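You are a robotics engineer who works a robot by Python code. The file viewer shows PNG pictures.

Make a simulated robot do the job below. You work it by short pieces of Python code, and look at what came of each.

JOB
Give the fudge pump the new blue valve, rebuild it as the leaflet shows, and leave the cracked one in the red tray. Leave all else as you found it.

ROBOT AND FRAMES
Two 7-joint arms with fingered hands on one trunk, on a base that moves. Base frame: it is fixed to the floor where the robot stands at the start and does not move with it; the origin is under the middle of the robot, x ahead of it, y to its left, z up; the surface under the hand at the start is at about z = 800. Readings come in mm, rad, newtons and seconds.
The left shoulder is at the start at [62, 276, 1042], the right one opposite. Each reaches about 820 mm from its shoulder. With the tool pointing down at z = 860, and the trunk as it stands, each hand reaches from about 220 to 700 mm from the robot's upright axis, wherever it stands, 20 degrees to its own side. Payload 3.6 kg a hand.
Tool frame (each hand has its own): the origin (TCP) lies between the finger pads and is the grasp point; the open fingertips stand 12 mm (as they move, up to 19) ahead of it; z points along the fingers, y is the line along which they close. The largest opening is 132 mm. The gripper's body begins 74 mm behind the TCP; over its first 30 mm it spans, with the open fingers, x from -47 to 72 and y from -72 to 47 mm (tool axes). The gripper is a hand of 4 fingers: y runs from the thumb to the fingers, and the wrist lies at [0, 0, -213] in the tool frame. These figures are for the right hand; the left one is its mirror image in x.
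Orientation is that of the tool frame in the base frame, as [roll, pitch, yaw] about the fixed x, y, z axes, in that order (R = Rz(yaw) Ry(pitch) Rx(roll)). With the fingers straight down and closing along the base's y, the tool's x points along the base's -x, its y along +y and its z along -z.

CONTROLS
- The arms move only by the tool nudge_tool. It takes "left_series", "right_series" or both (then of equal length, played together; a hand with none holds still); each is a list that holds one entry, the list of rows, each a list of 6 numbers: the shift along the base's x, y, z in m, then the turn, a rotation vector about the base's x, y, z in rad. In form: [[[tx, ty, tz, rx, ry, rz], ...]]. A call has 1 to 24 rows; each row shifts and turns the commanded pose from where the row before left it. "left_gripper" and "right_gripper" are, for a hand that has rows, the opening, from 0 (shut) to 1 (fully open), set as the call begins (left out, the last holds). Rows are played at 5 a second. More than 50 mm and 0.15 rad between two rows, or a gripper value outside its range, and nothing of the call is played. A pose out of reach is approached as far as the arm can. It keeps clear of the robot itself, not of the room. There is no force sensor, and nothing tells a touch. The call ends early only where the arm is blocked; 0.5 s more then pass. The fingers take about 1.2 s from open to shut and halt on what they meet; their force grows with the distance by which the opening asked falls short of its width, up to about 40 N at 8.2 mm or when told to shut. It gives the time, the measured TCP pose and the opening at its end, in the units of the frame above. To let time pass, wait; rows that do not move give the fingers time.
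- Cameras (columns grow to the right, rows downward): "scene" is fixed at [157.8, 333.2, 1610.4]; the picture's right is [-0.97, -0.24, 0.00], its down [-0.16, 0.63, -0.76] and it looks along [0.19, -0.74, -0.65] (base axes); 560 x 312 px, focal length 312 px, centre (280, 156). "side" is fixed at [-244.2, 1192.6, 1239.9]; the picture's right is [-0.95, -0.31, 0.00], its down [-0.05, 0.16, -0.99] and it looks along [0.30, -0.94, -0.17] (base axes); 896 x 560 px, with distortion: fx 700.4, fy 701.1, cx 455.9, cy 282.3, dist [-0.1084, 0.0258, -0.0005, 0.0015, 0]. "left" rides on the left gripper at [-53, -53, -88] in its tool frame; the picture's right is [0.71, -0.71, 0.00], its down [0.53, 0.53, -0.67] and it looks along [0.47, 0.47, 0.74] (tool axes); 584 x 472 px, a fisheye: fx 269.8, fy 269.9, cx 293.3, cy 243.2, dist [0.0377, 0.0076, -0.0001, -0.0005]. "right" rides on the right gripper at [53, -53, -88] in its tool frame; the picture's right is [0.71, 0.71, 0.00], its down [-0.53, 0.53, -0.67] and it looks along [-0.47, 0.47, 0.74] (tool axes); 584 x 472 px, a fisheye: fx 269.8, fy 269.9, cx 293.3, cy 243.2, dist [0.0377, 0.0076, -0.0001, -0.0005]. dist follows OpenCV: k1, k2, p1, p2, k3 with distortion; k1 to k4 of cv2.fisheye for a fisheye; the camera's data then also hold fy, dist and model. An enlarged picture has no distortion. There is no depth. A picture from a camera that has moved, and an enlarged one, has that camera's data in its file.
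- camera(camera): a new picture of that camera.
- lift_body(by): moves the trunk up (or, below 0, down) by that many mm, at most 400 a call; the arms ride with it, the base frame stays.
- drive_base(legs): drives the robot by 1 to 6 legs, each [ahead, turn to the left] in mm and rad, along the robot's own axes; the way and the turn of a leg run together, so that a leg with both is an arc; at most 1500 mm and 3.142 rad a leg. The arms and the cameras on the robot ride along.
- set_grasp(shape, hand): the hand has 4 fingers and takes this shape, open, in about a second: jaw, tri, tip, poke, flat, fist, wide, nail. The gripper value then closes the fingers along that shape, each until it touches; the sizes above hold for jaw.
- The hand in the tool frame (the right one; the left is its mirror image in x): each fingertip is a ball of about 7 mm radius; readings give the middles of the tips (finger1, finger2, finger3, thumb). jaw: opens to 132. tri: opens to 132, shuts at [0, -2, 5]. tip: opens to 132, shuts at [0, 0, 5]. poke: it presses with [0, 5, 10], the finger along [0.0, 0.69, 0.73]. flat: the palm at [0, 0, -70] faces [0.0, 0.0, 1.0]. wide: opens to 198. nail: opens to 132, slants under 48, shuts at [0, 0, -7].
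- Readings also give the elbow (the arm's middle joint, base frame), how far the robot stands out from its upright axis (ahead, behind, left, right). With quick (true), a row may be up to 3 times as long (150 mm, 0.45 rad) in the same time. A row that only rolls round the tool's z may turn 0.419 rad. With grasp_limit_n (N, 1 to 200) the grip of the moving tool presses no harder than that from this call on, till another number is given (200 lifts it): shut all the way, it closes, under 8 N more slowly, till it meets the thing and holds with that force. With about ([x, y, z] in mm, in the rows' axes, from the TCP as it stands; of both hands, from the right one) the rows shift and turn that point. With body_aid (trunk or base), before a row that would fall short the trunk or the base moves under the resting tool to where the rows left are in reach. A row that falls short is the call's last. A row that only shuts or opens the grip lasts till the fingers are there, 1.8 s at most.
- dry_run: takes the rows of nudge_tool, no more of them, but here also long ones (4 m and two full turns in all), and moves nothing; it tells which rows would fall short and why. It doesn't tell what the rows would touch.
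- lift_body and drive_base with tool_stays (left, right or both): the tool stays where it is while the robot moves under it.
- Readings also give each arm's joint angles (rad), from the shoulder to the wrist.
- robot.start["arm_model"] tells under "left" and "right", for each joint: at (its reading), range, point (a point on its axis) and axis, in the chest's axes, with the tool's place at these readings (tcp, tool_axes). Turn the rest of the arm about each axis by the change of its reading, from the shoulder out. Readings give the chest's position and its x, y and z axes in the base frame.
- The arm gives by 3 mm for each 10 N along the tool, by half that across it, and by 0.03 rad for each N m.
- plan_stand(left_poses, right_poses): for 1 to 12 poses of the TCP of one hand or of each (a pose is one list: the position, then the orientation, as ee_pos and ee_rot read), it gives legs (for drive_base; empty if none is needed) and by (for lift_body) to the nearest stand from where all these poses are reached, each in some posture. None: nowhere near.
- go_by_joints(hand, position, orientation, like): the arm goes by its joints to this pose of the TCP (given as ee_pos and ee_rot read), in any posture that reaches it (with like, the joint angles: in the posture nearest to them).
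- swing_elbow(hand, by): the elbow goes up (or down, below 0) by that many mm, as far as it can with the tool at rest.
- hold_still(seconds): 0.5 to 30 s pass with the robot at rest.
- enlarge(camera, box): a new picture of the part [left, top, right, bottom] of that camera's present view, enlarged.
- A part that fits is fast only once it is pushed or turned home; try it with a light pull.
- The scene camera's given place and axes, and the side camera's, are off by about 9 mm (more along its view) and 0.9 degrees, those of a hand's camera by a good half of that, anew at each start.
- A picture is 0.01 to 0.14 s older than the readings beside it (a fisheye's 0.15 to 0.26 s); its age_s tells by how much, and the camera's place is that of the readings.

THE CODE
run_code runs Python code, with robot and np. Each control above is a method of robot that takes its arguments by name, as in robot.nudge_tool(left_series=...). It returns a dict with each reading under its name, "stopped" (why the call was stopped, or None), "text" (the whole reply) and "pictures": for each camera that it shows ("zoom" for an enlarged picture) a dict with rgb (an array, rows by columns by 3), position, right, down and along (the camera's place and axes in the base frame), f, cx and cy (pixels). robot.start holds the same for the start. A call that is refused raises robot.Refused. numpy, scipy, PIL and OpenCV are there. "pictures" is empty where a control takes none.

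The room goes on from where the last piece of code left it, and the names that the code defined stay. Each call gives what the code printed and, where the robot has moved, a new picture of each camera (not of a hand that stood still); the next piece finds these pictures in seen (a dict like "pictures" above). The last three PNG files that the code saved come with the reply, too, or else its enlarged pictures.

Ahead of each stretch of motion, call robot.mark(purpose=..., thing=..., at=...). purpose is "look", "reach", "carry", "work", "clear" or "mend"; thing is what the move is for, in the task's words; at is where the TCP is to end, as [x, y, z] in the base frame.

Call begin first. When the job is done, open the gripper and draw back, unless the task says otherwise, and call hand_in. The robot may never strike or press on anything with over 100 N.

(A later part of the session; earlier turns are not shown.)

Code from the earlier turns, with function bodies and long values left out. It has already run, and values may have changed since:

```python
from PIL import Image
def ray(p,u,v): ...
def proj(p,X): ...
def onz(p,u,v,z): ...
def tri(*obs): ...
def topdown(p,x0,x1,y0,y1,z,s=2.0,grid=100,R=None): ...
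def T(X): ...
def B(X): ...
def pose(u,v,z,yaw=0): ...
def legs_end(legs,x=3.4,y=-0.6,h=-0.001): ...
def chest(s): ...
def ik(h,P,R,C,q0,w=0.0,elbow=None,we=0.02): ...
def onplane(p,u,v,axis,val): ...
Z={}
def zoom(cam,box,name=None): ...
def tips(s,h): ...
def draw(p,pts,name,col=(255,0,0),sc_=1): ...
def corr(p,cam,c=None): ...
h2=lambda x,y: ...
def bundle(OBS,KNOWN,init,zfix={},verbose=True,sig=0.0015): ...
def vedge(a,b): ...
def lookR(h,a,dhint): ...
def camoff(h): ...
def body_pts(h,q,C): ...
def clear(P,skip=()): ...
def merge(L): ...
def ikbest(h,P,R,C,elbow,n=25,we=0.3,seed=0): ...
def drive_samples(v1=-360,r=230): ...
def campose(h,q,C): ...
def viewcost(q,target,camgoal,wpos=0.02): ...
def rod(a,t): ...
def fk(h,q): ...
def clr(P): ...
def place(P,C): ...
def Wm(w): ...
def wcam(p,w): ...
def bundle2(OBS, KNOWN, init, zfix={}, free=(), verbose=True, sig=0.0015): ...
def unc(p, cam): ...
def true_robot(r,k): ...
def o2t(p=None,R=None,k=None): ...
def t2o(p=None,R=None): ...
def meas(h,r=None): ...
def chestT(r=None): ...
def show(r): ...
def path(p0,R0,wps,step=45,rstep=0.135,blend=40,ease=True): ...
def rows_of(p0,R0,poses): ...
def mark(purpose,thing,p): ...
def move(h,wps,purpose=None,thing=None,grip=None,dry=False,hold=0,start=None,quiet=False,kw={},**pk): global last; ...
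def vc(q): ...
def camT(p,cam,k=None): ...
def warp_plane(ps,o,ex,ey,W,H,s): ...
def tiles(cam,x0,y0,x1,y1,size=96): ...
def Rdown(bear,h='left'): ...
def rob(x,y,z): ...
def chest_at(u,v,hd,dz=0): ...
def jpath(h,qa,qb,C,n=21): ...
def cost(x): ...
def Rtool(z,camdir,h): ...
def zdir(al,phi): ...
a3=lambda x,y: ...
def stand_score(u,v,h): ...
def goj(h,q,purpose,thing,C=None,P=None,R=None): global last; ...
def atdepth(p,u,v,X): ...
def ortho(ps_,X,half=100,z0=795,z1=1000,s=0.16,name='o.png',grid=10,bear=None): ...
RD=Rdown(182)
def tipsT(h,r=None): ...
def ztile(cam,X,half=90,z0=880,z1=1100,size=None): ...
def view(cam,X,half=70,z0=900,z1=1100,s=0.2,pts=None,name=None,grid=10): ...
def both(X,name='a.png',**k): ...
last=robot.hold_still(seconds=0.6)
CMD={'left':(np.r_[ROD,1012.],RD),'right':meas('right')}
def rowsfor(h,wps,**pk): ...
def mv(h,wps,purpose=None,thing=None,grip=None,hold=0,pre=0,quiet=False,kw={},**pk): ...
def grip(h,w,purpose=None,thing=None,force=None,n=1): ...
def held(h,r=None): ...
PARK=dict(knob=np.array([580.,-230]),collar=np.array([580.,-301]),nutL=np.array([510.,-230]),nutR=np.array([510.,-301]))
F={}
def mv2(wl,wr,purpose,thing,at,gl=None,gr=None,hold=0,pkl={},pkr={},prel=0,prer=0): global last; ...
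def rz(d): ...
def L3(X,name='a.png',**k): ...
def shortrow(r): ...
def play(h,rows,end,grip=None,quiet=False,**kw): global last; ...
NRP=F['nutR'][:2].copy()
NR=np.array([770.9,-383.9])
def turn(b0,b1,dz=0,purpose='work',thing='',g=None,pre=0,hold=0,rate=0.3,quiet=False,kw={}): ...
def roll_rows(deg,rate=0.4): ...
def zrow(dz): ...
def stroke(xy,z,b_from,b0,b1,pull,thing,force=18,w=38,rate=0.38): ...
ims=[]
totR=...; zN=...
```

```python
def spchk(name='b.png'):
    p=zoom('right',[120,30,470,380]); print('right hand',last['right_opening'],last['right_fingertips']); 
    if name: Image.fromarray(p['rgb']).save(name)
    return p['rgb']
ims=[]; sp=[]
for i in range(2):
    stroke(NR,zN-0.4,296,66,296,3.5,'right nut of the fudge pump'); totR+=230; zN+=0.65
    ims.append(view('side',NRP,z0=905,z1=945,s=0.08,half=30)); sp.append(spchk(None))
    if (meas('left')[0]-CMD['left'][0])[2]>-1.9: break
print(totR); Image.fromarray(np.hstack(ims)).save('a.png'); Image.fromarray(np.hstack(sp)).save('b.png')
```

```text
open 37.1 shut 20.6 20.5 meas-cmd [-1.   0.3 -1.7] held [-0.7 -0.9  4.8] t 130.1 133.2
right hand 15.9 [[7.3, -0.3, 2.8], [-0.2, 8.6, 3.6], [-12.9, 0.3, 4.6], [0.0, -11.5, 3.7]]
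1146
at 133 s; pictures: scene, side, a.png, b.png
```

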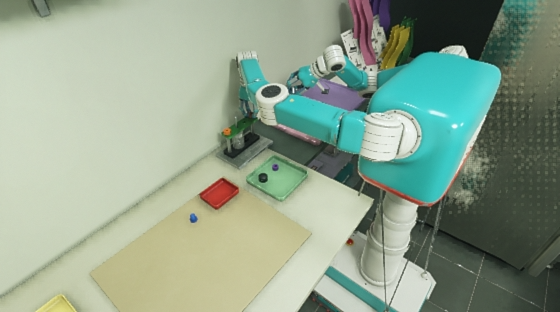

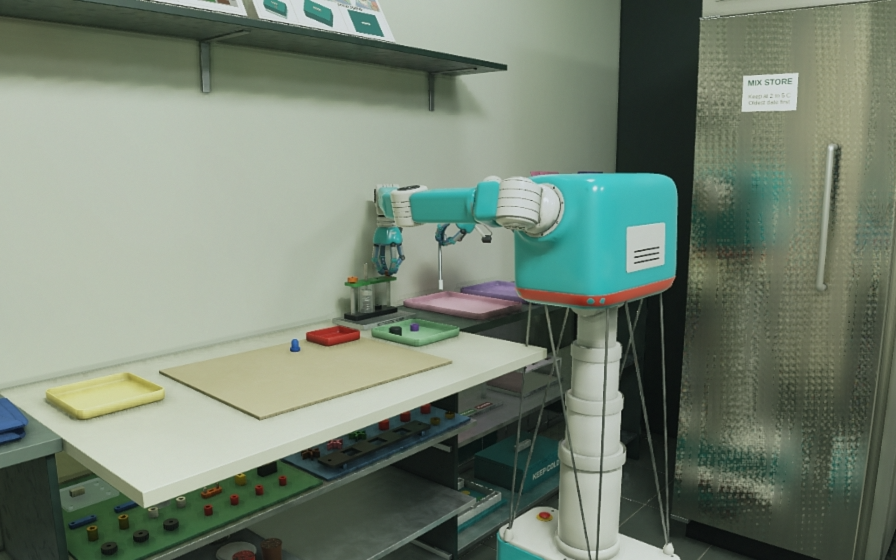

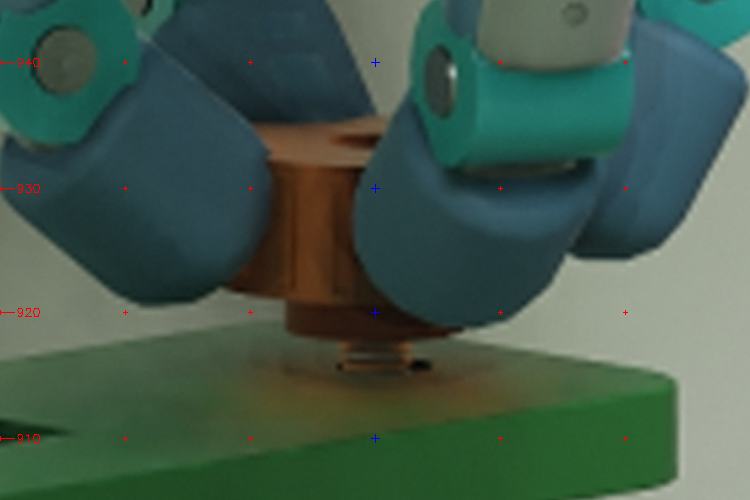

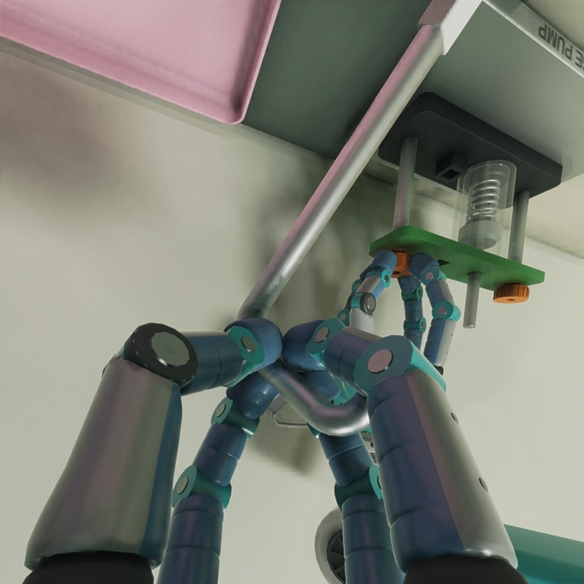

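```python
def nut_bottom(im,z1=945,s=0.08):
    # lowest row of the dark hub, left of the stud
    c0=im.shape[1]//2; a=im[:,c0-78:c0-52].astype(float).mean(1)
    dark=(a[:,0]>a[:,1]*1.25)&(a[:,1]<45)
    rows=np.where(dark)[0]; return z1-rows.max()*s if len(rows) else None
def nut_top(im,z1=945,s=0.08):
    c0=im.shape[1]//2; a=im[:,c0-22:c0-4].astype(float).mean(1)
    o=(a[:,0]>a[:,2]*1.5)&(a[:,0]>60); return z1-np.where(o)[0].min()*s
im=view('side',NRP,z0=905,z1=945,s=0.08,half=30,grid=0); prev=nut_bottom(im); print(prev,nut_top(im))
ims=[]
for i in range(4):
    stroke(NR,zN-0.4,296,66,296,3.5,'right nut of the fudge pump'); totR+=230; zN+=0.65
    im=view('side',NRP,z0=905,z1=945,s=0.08,half=30,grid=0); ims.append(im[:,100:-100]); b=nut_bottom(im); print(totR,b,nut_top(im))
    if b is None or abs(b-prev-0.65)>0.35: break
    prev=b
Image.fromarray(np.hstack(ims)).save('a.png'); spchk();
```

```text
918.2 935.4
open 38.4 shut 22.9 21.7 meas-cmd [ 0.  -0.1 -3.4] held [-0.2 -0.4  4.9] t 138.0 141.1
1376 918.84 936.12
open 39.5 shut 24.7 23.5 meas-cmd [-0.3 -0.2 -0.8] held [-0.8 -0.3  4.2] t 145.9 149.7
1606 922.12 938.92
right hand 15.7 [[7.3, -0.3, 2.8], [-0.7, 8.4, 1.5], [-12.9, 0.3, 4.6], [0.0, -11.5, 3.7]]
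at 150 s; pictures: scene, side, a.png, b.png
```

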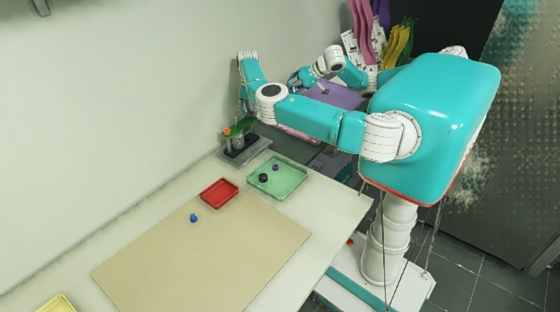

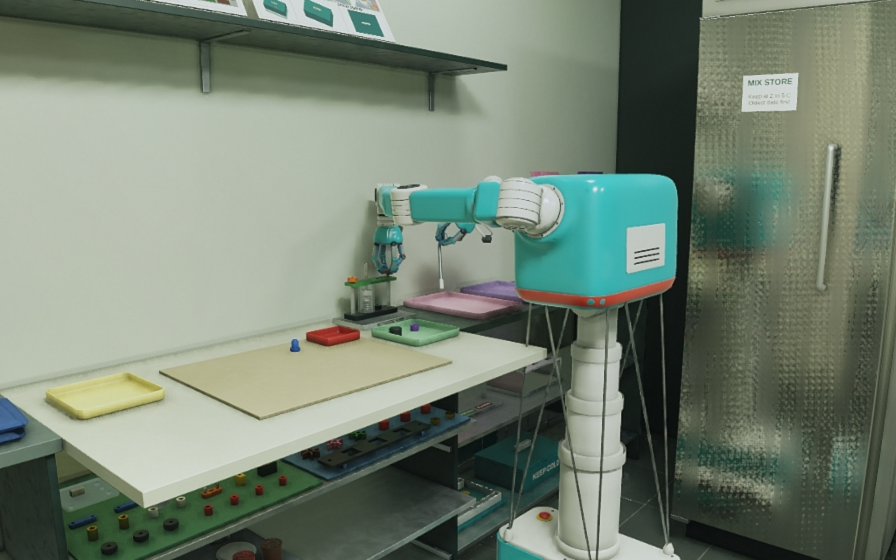

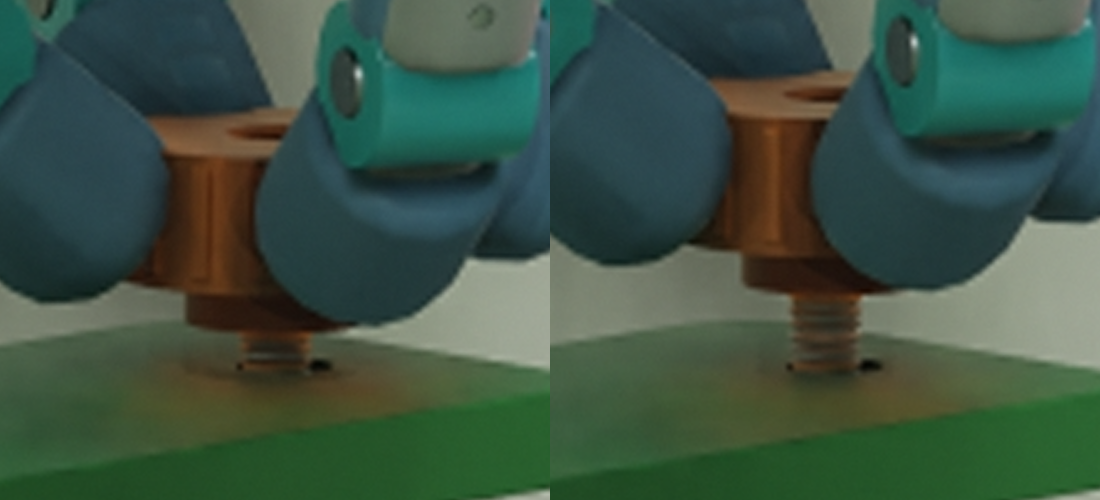

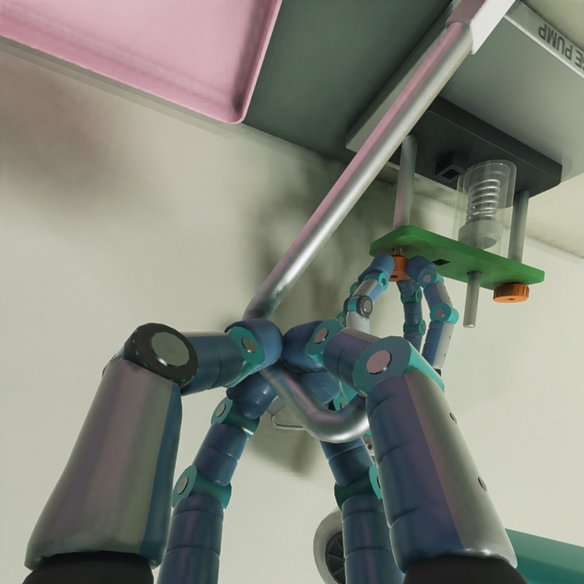

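```python
mv('left',[(np.r_[NR,958],Rdown(296))],'work','right nut of the fudge pump',step=8,hold=1); print(held('left'))
L3(NRP,z0=905,z1=965,s=0.08,half=35)
```

```text
left cmd [ 770.9 -383.9  958. ] meas-cmd [-1.5  0.1 -0.9] rot [ 0.004 -0.002 -0.004] open 23.5 tips [[-17.4, -0.1, 4.9], [-0.9, 16.3, 3.5], [15.7, -0.4, 4.8], [0.0, -17.0, 3.7]] q [ 1.52  0.45 -1.12  0.81  1.45 -1.65  1.88] t 150.8
(array([-0.85 , -0.35 ,  4.225]), np.float64(33.099999999999994), np.float64(33.3))
at 151 s; pictures: scene, left, side, a.png
```

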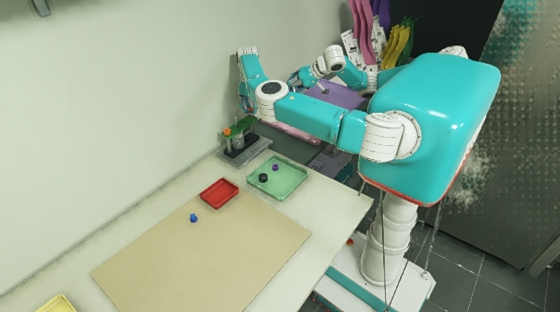

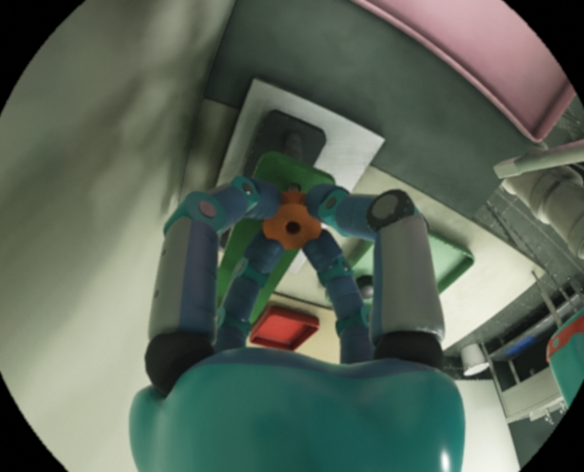

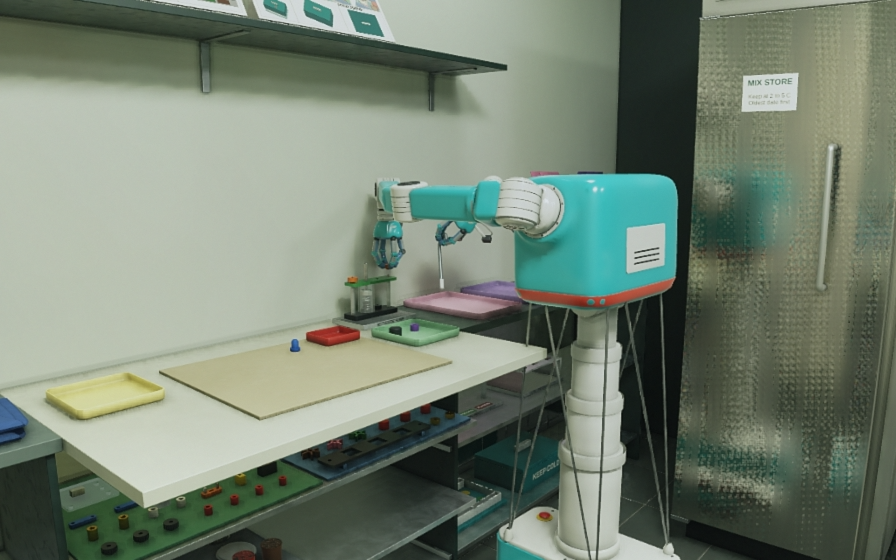

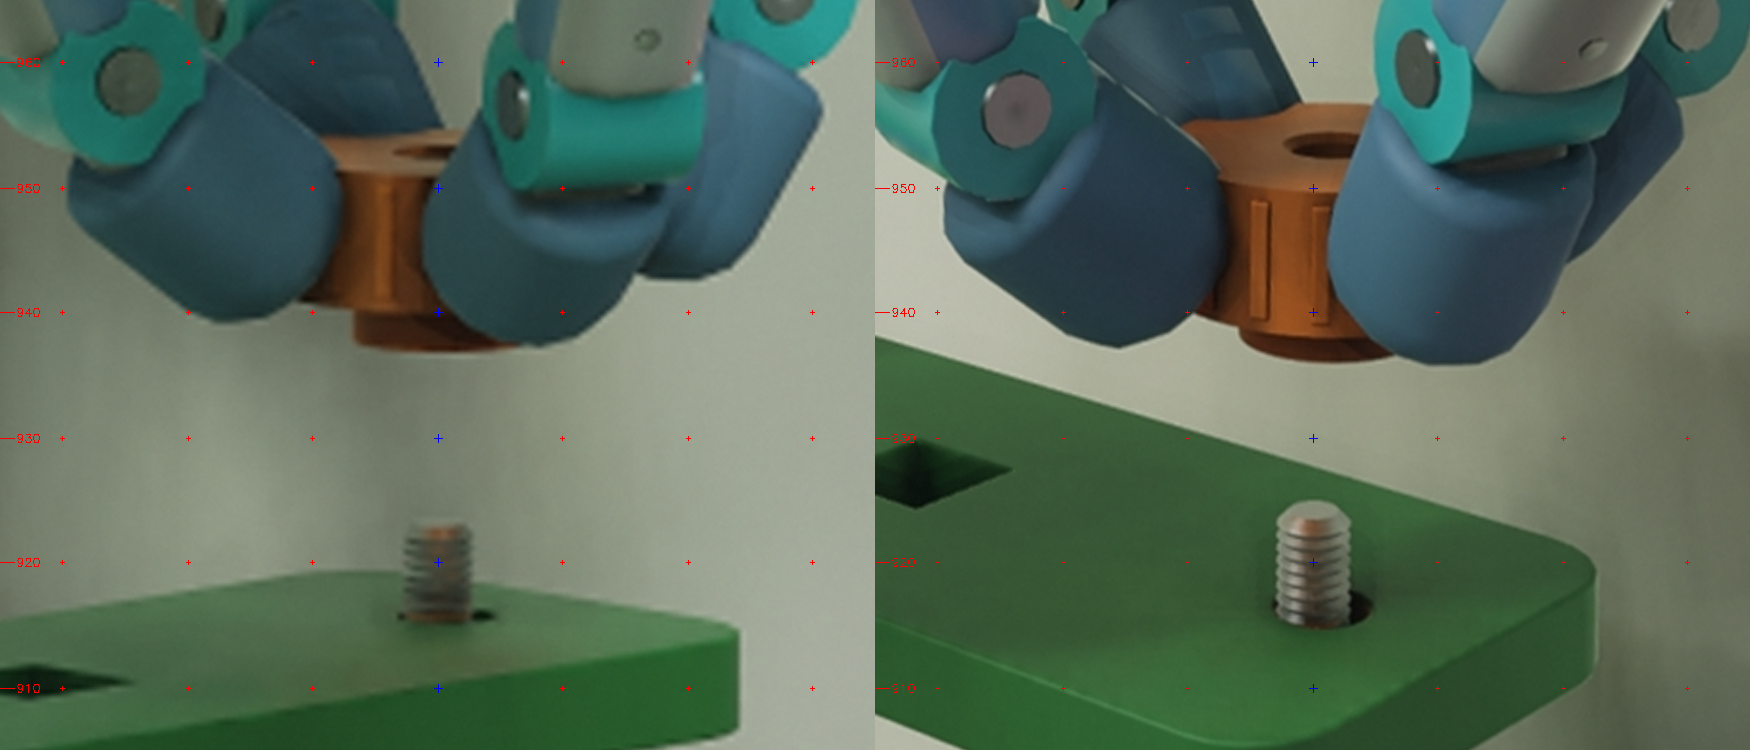

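```python
k=PARK['nutR']
mv('left',[([765,-372,990],Rdown(255)),([735,-335,995],Rdown(200)),([640,-303,975],RD),(np.r_[k,890],RD),(np.r_[k,834],RD)],'carry','right nut of the fudge pump',blend=40,quiet=True)
mv('left',[(np.r_[k,821.3],RD)],'carry','right nut of the fudge pump',step=6)
grip('left',40,'clear','right nut of the fudge pump',n=3)
Z['nutR_park']=zoom('left',[190,110,400,320]); Image.fromarray(np.hstack([Z['nutR_park']['rgb'],spchk(None)])).save('b.png')
```

```text
left cmd [ 510.  -301.   821.3] meas-cmd [-1.6 -0.2 -0.5] rot [ 0.001 -0.003  0.003] open 23.5 tips [[-18.3, -0.2, 4.2], [0.4, 14.5, 4.1], [14.5, 0.3, 5.0], [0.0, -17.0, 3.7]] q [ 0.99  1.05 -1.21  2.2   1.24 -1.46  0.6 ] t 157.2
left cmd [ 510.  -301.   821.3] meas-cmd [-0.9 -0.5 -1.8] rot [ 0.001 -0.003  0.003] open 41.5 tips [[-26.6, -0.6, 5.0], [0.1, 26.8, 4.8], [26.3, -0.4, 4.6], [-0.3, -26.9, 5.1]] q [ 0.99  1.05 -1.21  2.2   1.23 -1.46  0.6 ] t 159.1
right hand 16.2 [[7.3, -0.3, 2.8], [-0.2, 9.3, 2.5], [-12.9, 0.3, 4.6], [0.0, -11.5, 3.7]]
at 159 s; pictures: scene, left, side, b.png
```

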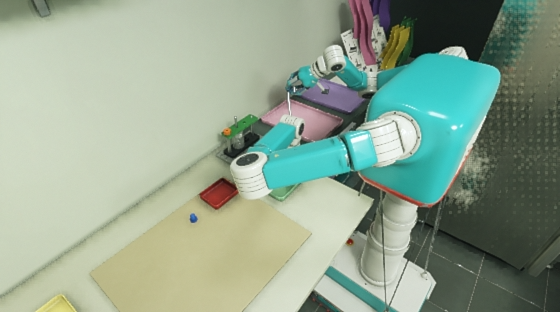

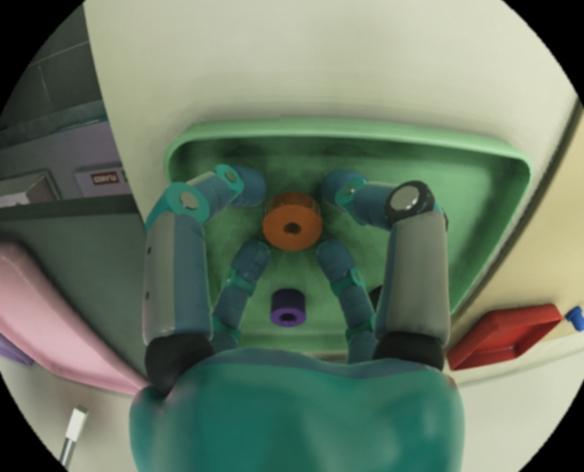

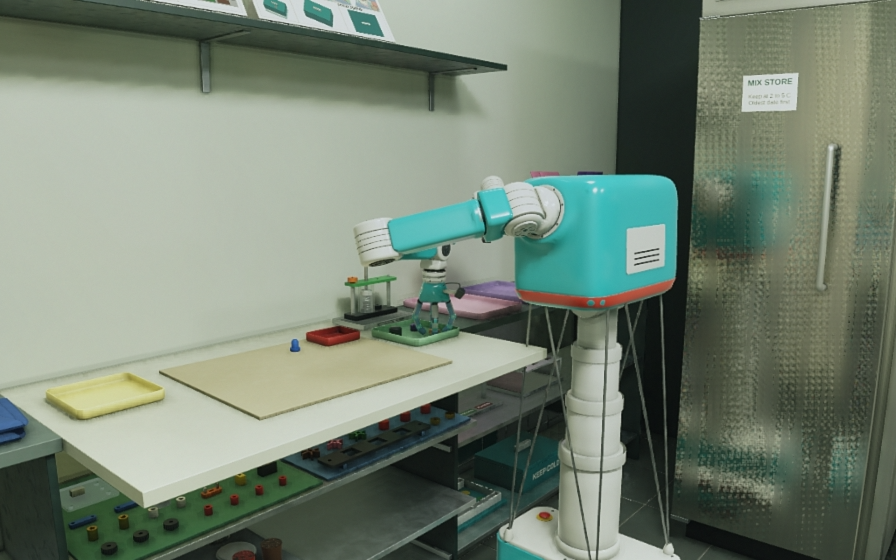

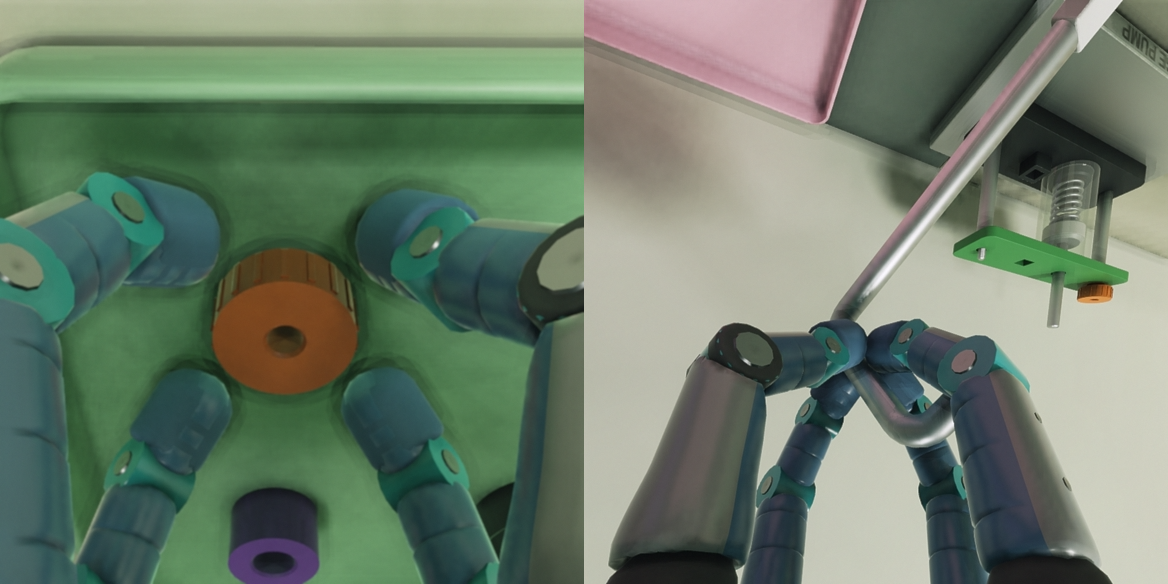

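```python
NLP=F['nutL'][:2].copy(); NL=NLP+[-1.4,-1.3]
mv('left',[(np.r_[k,880],RD),([640,-262,985],Rdown(125)),(np.r_[NL+[-14,0],1000],Rdown(80)),(np.r_[NL,990],Rdown(71)),(np.r_[NL,952],Rdown(71))],'reach','left nut of the fudge pump',blend=24,hold=1,step=40)
L3(NLP,z0=905,z1=1005,s=0.14,half=62)
Image.fromarray(zoom('left',[150,60,440,350])['rgb']).save('b.png')
```

```text
left cmd [ 765.6 -245.3  952. ] meas-cmd [-0.4 -0.4 -1.7] rot [-0.003  0.002  0.002] open 41.8 tips [[-26.6, -0.6, 5.0], [0.1, 26.8, 4.8], [26.3, -0.4, 4.6], [-0.3, -26.9, 5.1]] q [ 1.4   0.76 -1.1   1.    1.48 -1.64 -2.18] t 163.4
at 163 s; pictures: scene, left, side, a.png, b.png
```

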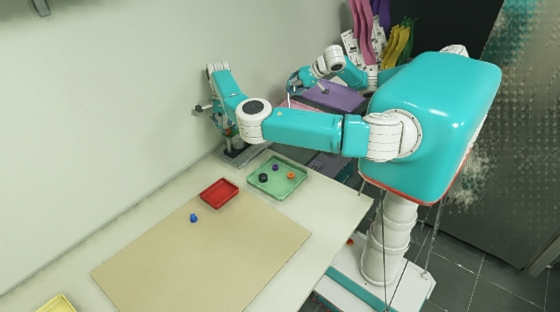

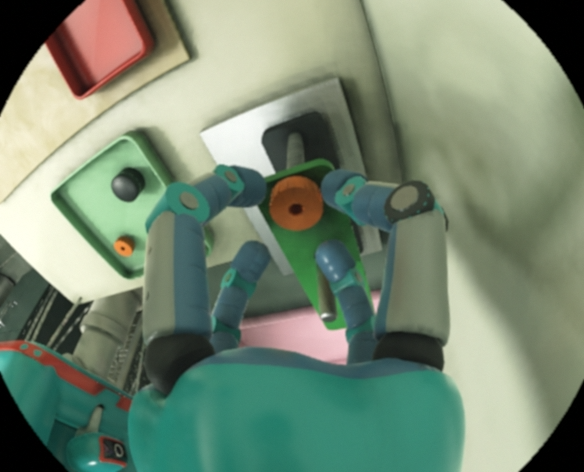

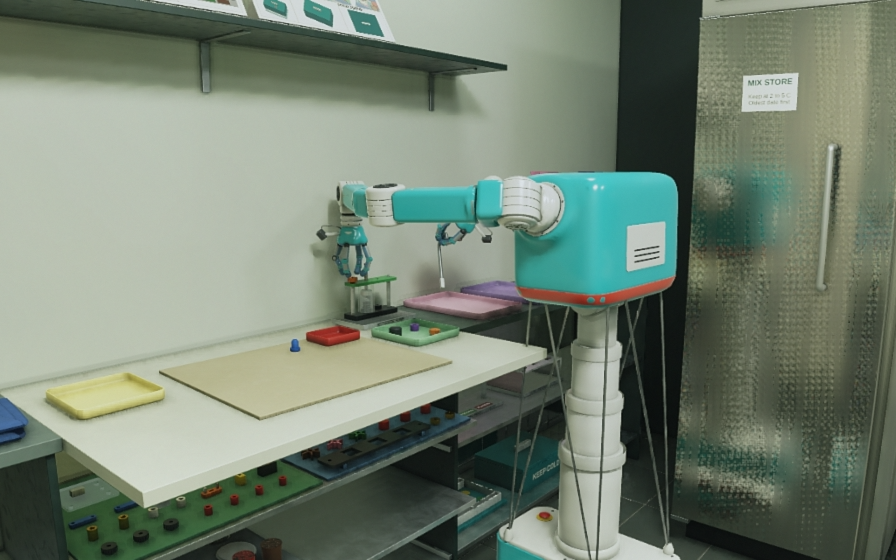

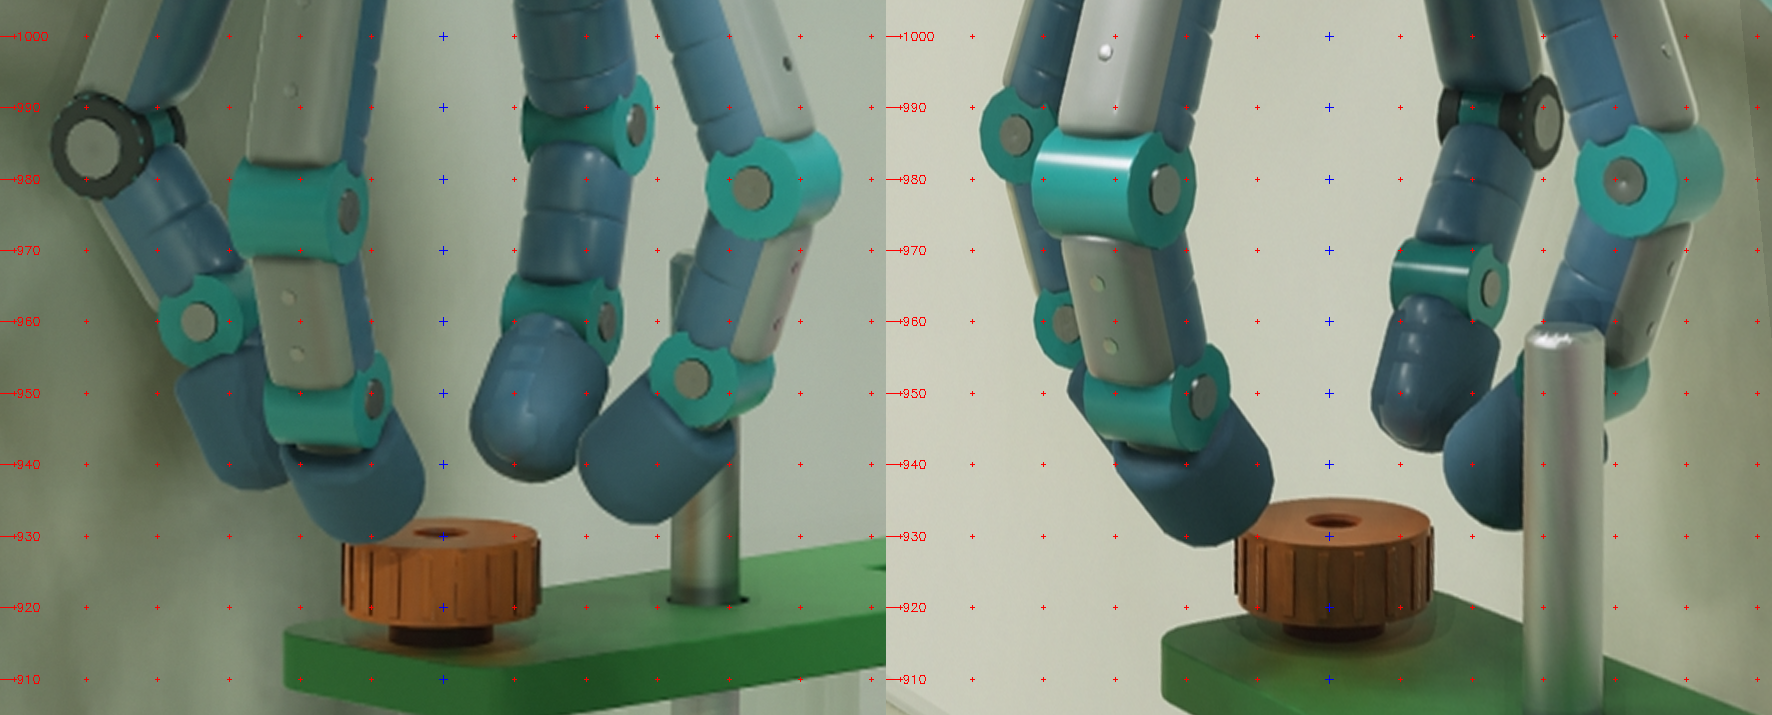

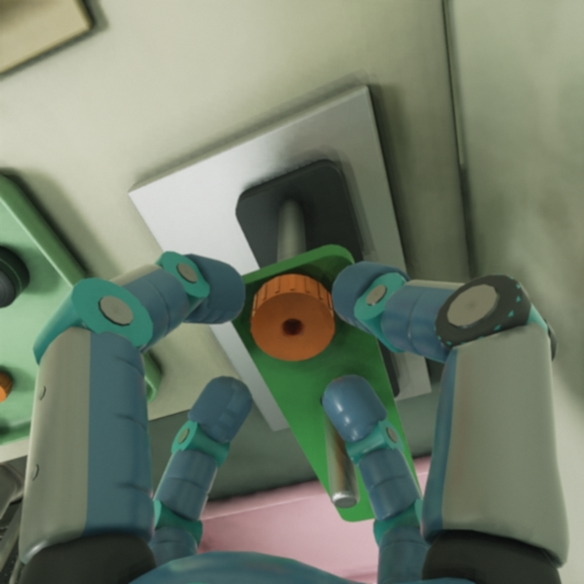

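```python
import inspect, time
L3(NLP[:2],z0=890,z1=1010,s=0.2,half=60)
spchk()
p=zoom('left',[190,110,400,320]); Image.fromarray(p['rgb']).save('c.png')
show(last)
```

```text
right hand 16.1 [[7.3, -0.3, 2.8], [-0.2, 9.3, 2.5], [-11.4, 0.1, 3.1], [0.0, -11.5, 3.7]]
left TCP [ 765.3 -245.7  950.3] z [-0.002 -0.003 -1.   ] open 41.8 q [1.395, 0.763, -1.098, 0.995, 1.475, -1.641, -2.183] elbow [ 498. -132. 1148.]
right TCP [ 676.4 -511.4 1024.4] z [ 0.708  0.236 -0.666] open 16.1 q [1.033, 0.136, -0.661, 1.857, -2.864, 1.758, 3.007] elbow [ 472. -787.  996.]
robot (array([ 161.738, -531.525]), np.float64(-0.3282213810163226)) chest z 1143.5 t 163.4 stopped None
at 163 s; pictures: a.png, b.png, c.png
```

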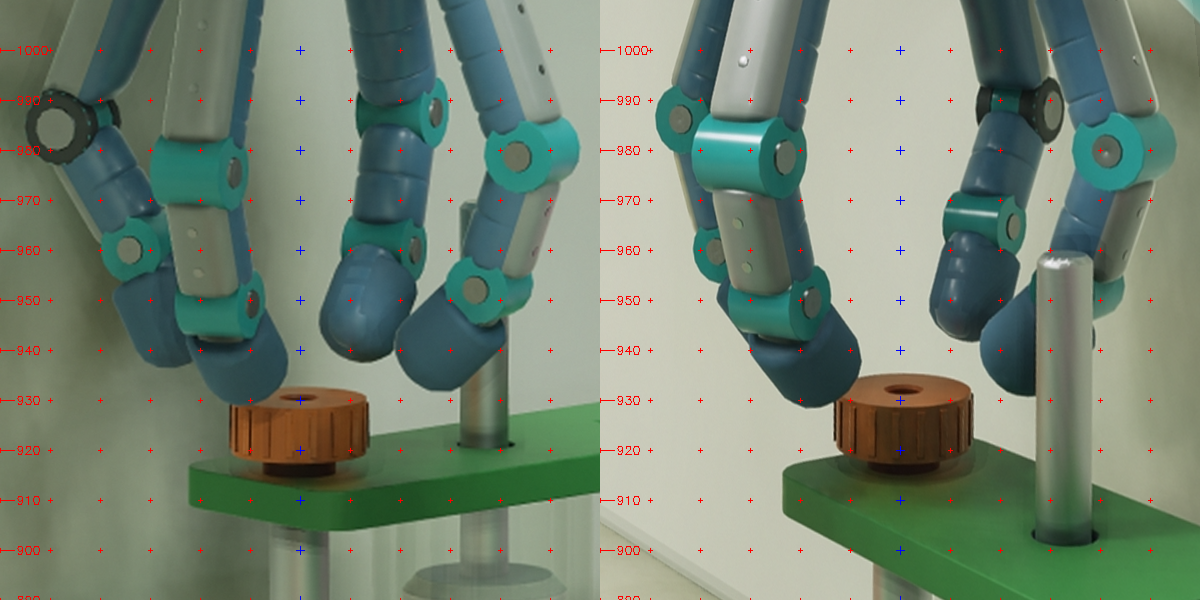

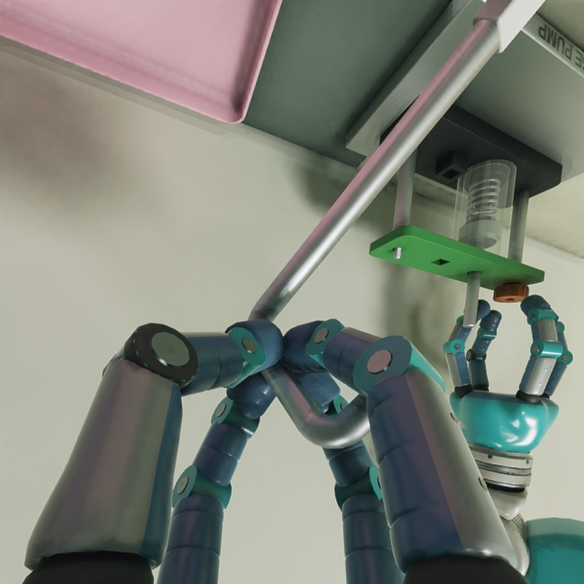

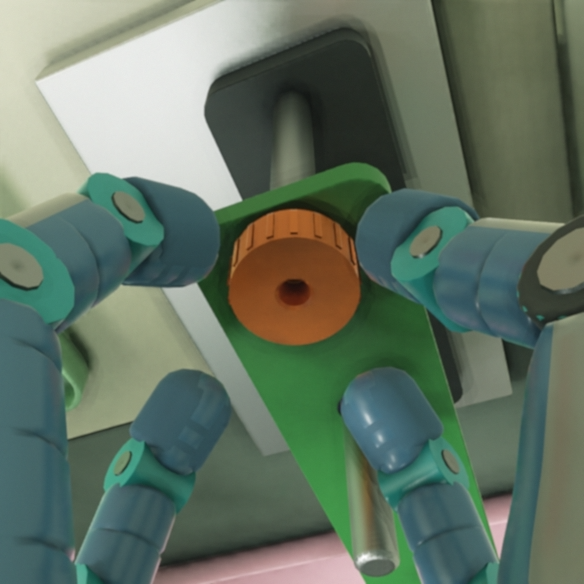

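```python
mv('left',[(np.r_[NL,935.5],Rdown(71))],'reach','left nut',hold=1)
grip('left',0,'reach','left nut',force=18,n=1)
im0=view('side',NLP[:2],z0=905,z1=945,s=0.08,half=30,grid=0)
L3(NLP[:2],z0=890,z1=1010,s=0.2,half=60)
p=zoom('left',[190,110,400,320]); Image.fromarray(p['rgb']).save('c.png')
```

```text
left cmd [ 765.6 -245.3  935.5] meas-cmd [-0.1 -0.7 -1.7] rot [-0.004  0.002  0.004] open 41.8 tips [[-26.6, -0.6, 5.0], [0.1, 26.8, 4.8], [26.3, -0.4, 4.6], [-0.3, -26.9, 5.1]] q [ 1.37  0.75 -1.1   0.99  1.46 -1.61 -2.19] t 164.3
left cmd [ 765.6 -245.3  935.5] meas-cmd [ 0.1 -0.8 -2. ] rot [-0.004  0.002  0.004] open 22.5 tips [[-15.4, -0.3, 4.8], [0.1, 16.2, 3.8], [17.1, -0.5, 4.6], [0.9, -17.1, 4.9]] q [ 1.37  0.75 -1.1   0.99  1.46 -1.61 -2.19] t 165.8
at 166 s; pictures: scene, left, side, a.png, c.png
```

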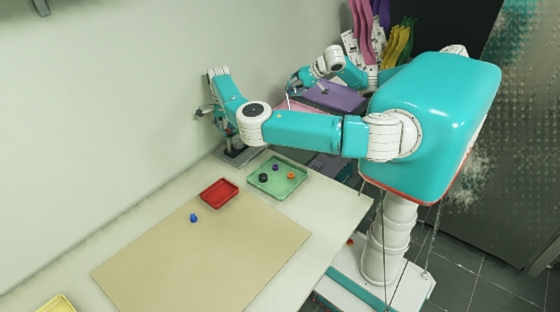

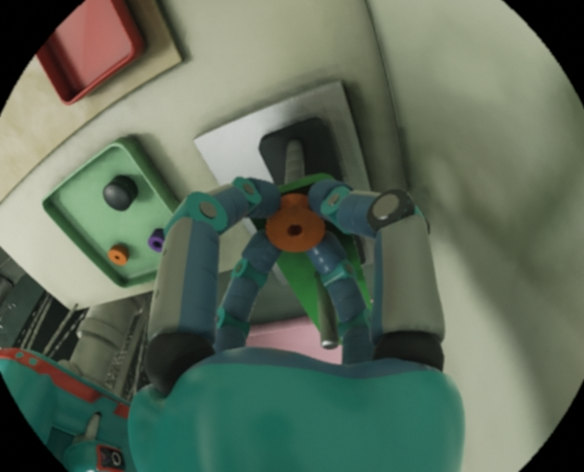

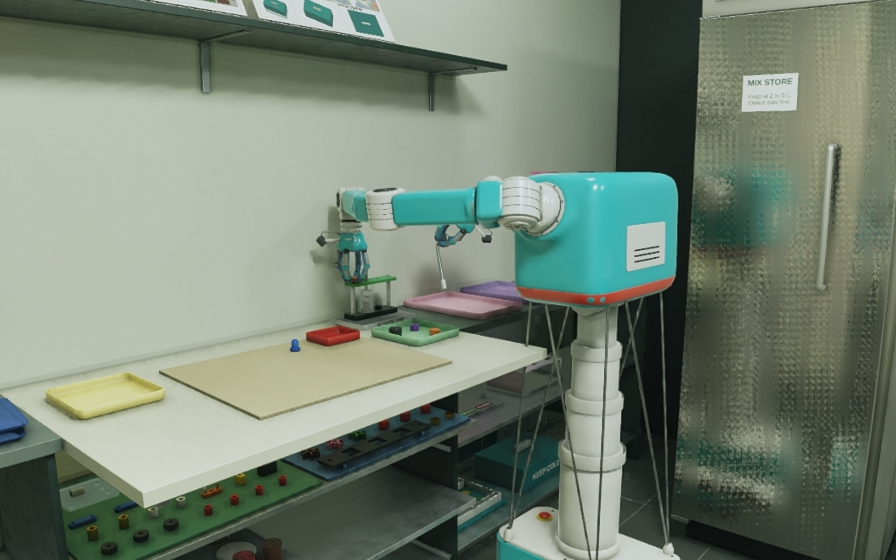

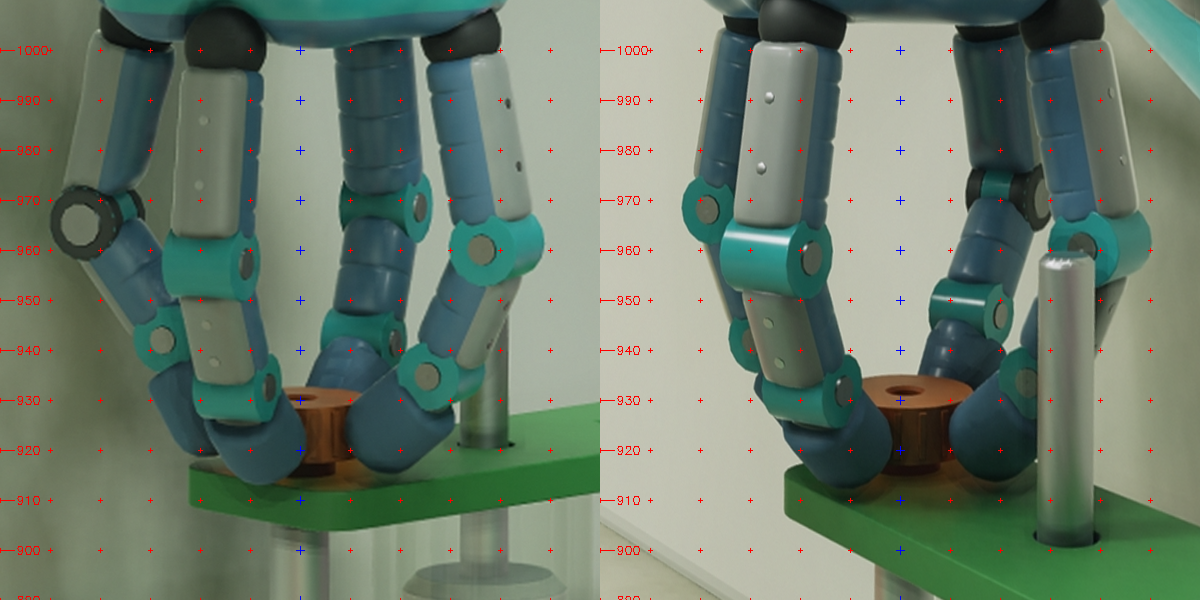

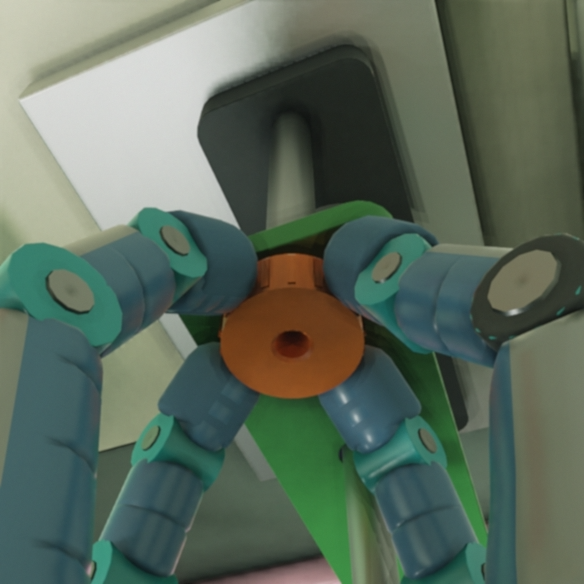

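```python
turn(71,115,thing='left nut',rate=0.2,hold=1)
L3(NLP[:2],z0=890,z1=1010,s=0.2,half=60)
p=zoom('left',[190,110,400,320]); Image.fromarray(p['rgb']).save('c.png')
```

```text
left cmd [ 765.6 -245.3  935.5] meas-cmd [ 0.8 -0.4 -1.5] rot [ 0.     0.005 -0.004] open 22.1 tips [[-15.4, -0.3, 4.8], [0.1, 16.2, 3.8], [17.1, -0.5, 4.6], [-0.7, -15.7, 3.8]] q [ 1.35  0.74 -1.06  0.98  1.42 -1.64 -1.43] t 167.5
at 167 s; pictures: scene, left, side, a.png, c.png
```

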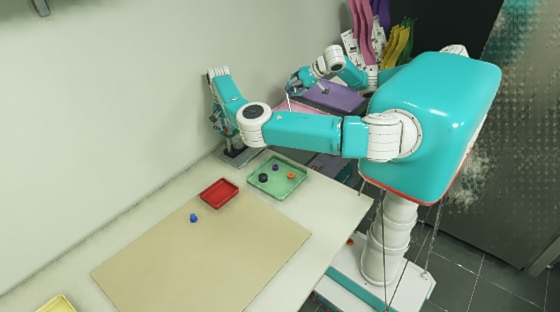

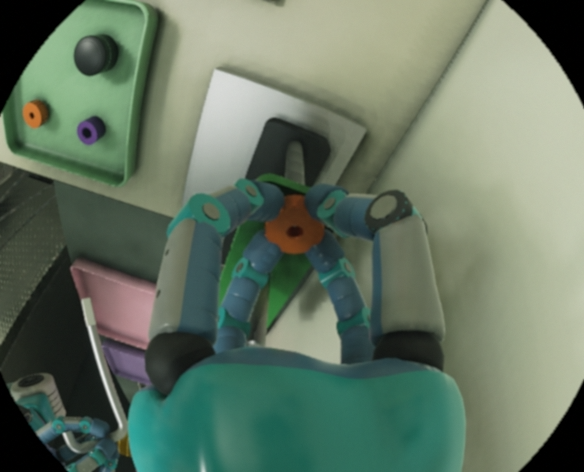

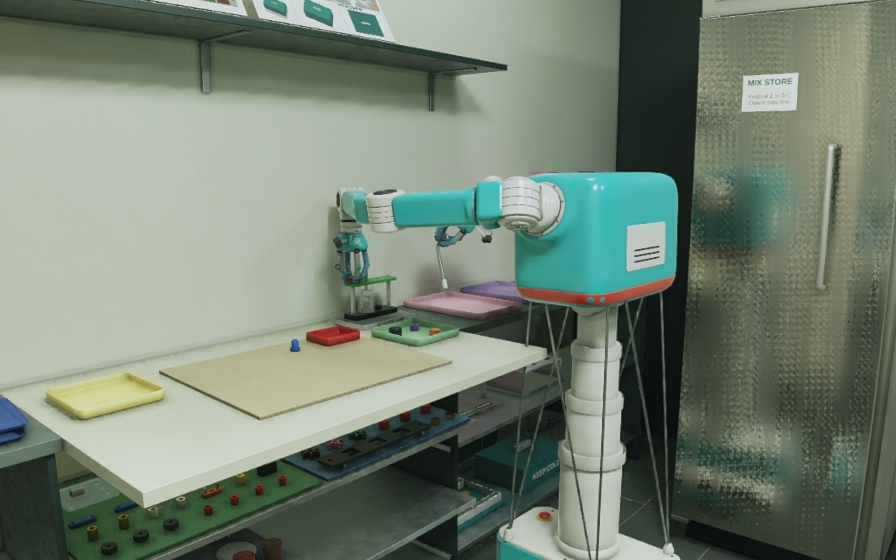

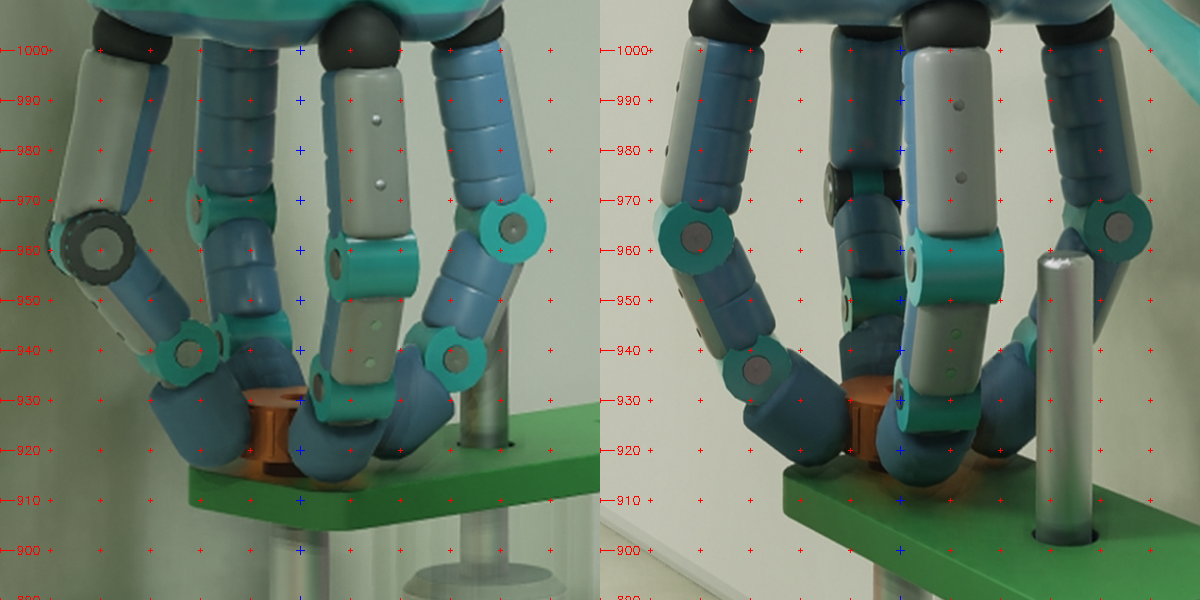

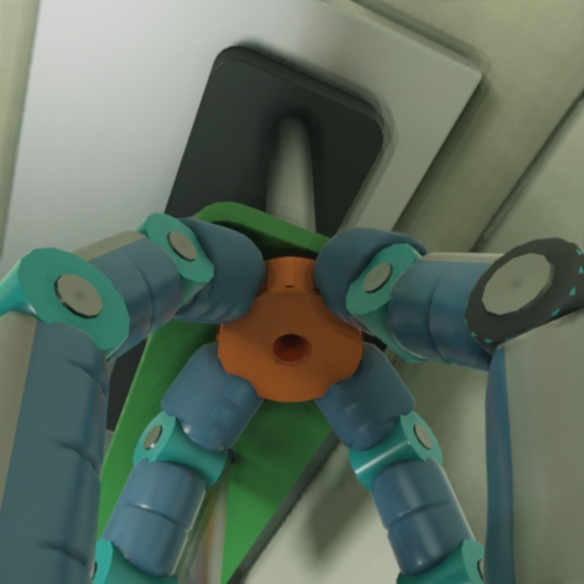

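```python
mark('reach','left nut',np.r_[NL,953])
play('left',[[0.]*6]*2+zrow(9)+zrow(9.5),(np.r_[NL,954],Rdown(115)),grip=34,quiet=True)
NLs=np.array(NL)+[0,1.5]
mv('left',[(np.r_[NLs,952],Rdown(68))],'reach','left nut',grip=0,hold=2)
L3(NLP[:2],z0=890,z1=1010,s=0.2,half=60)
p=zoom('left',[190,110,400,320]); Image.fromarray(p['rgb']).save('c.png')
```

```text
left cmd [ 765.6 -243.8  952. ] meas-cmd [-0.1 -1.1  0.4] rot [-0.002 -0.001  0.002] open 0.0 tips [[-6.2, -1.1, 5.7], [0.3, 5.1, 6.2], [5.7, -0.2, 6.6], [-1.1, -4.5, 4.5]] q [ 1.39  0.76 -1.07  0.99  1.45 -1.65 -2.24] t 171.9
at 172 s; pictures: scene, left, side, a.png, c.png
```

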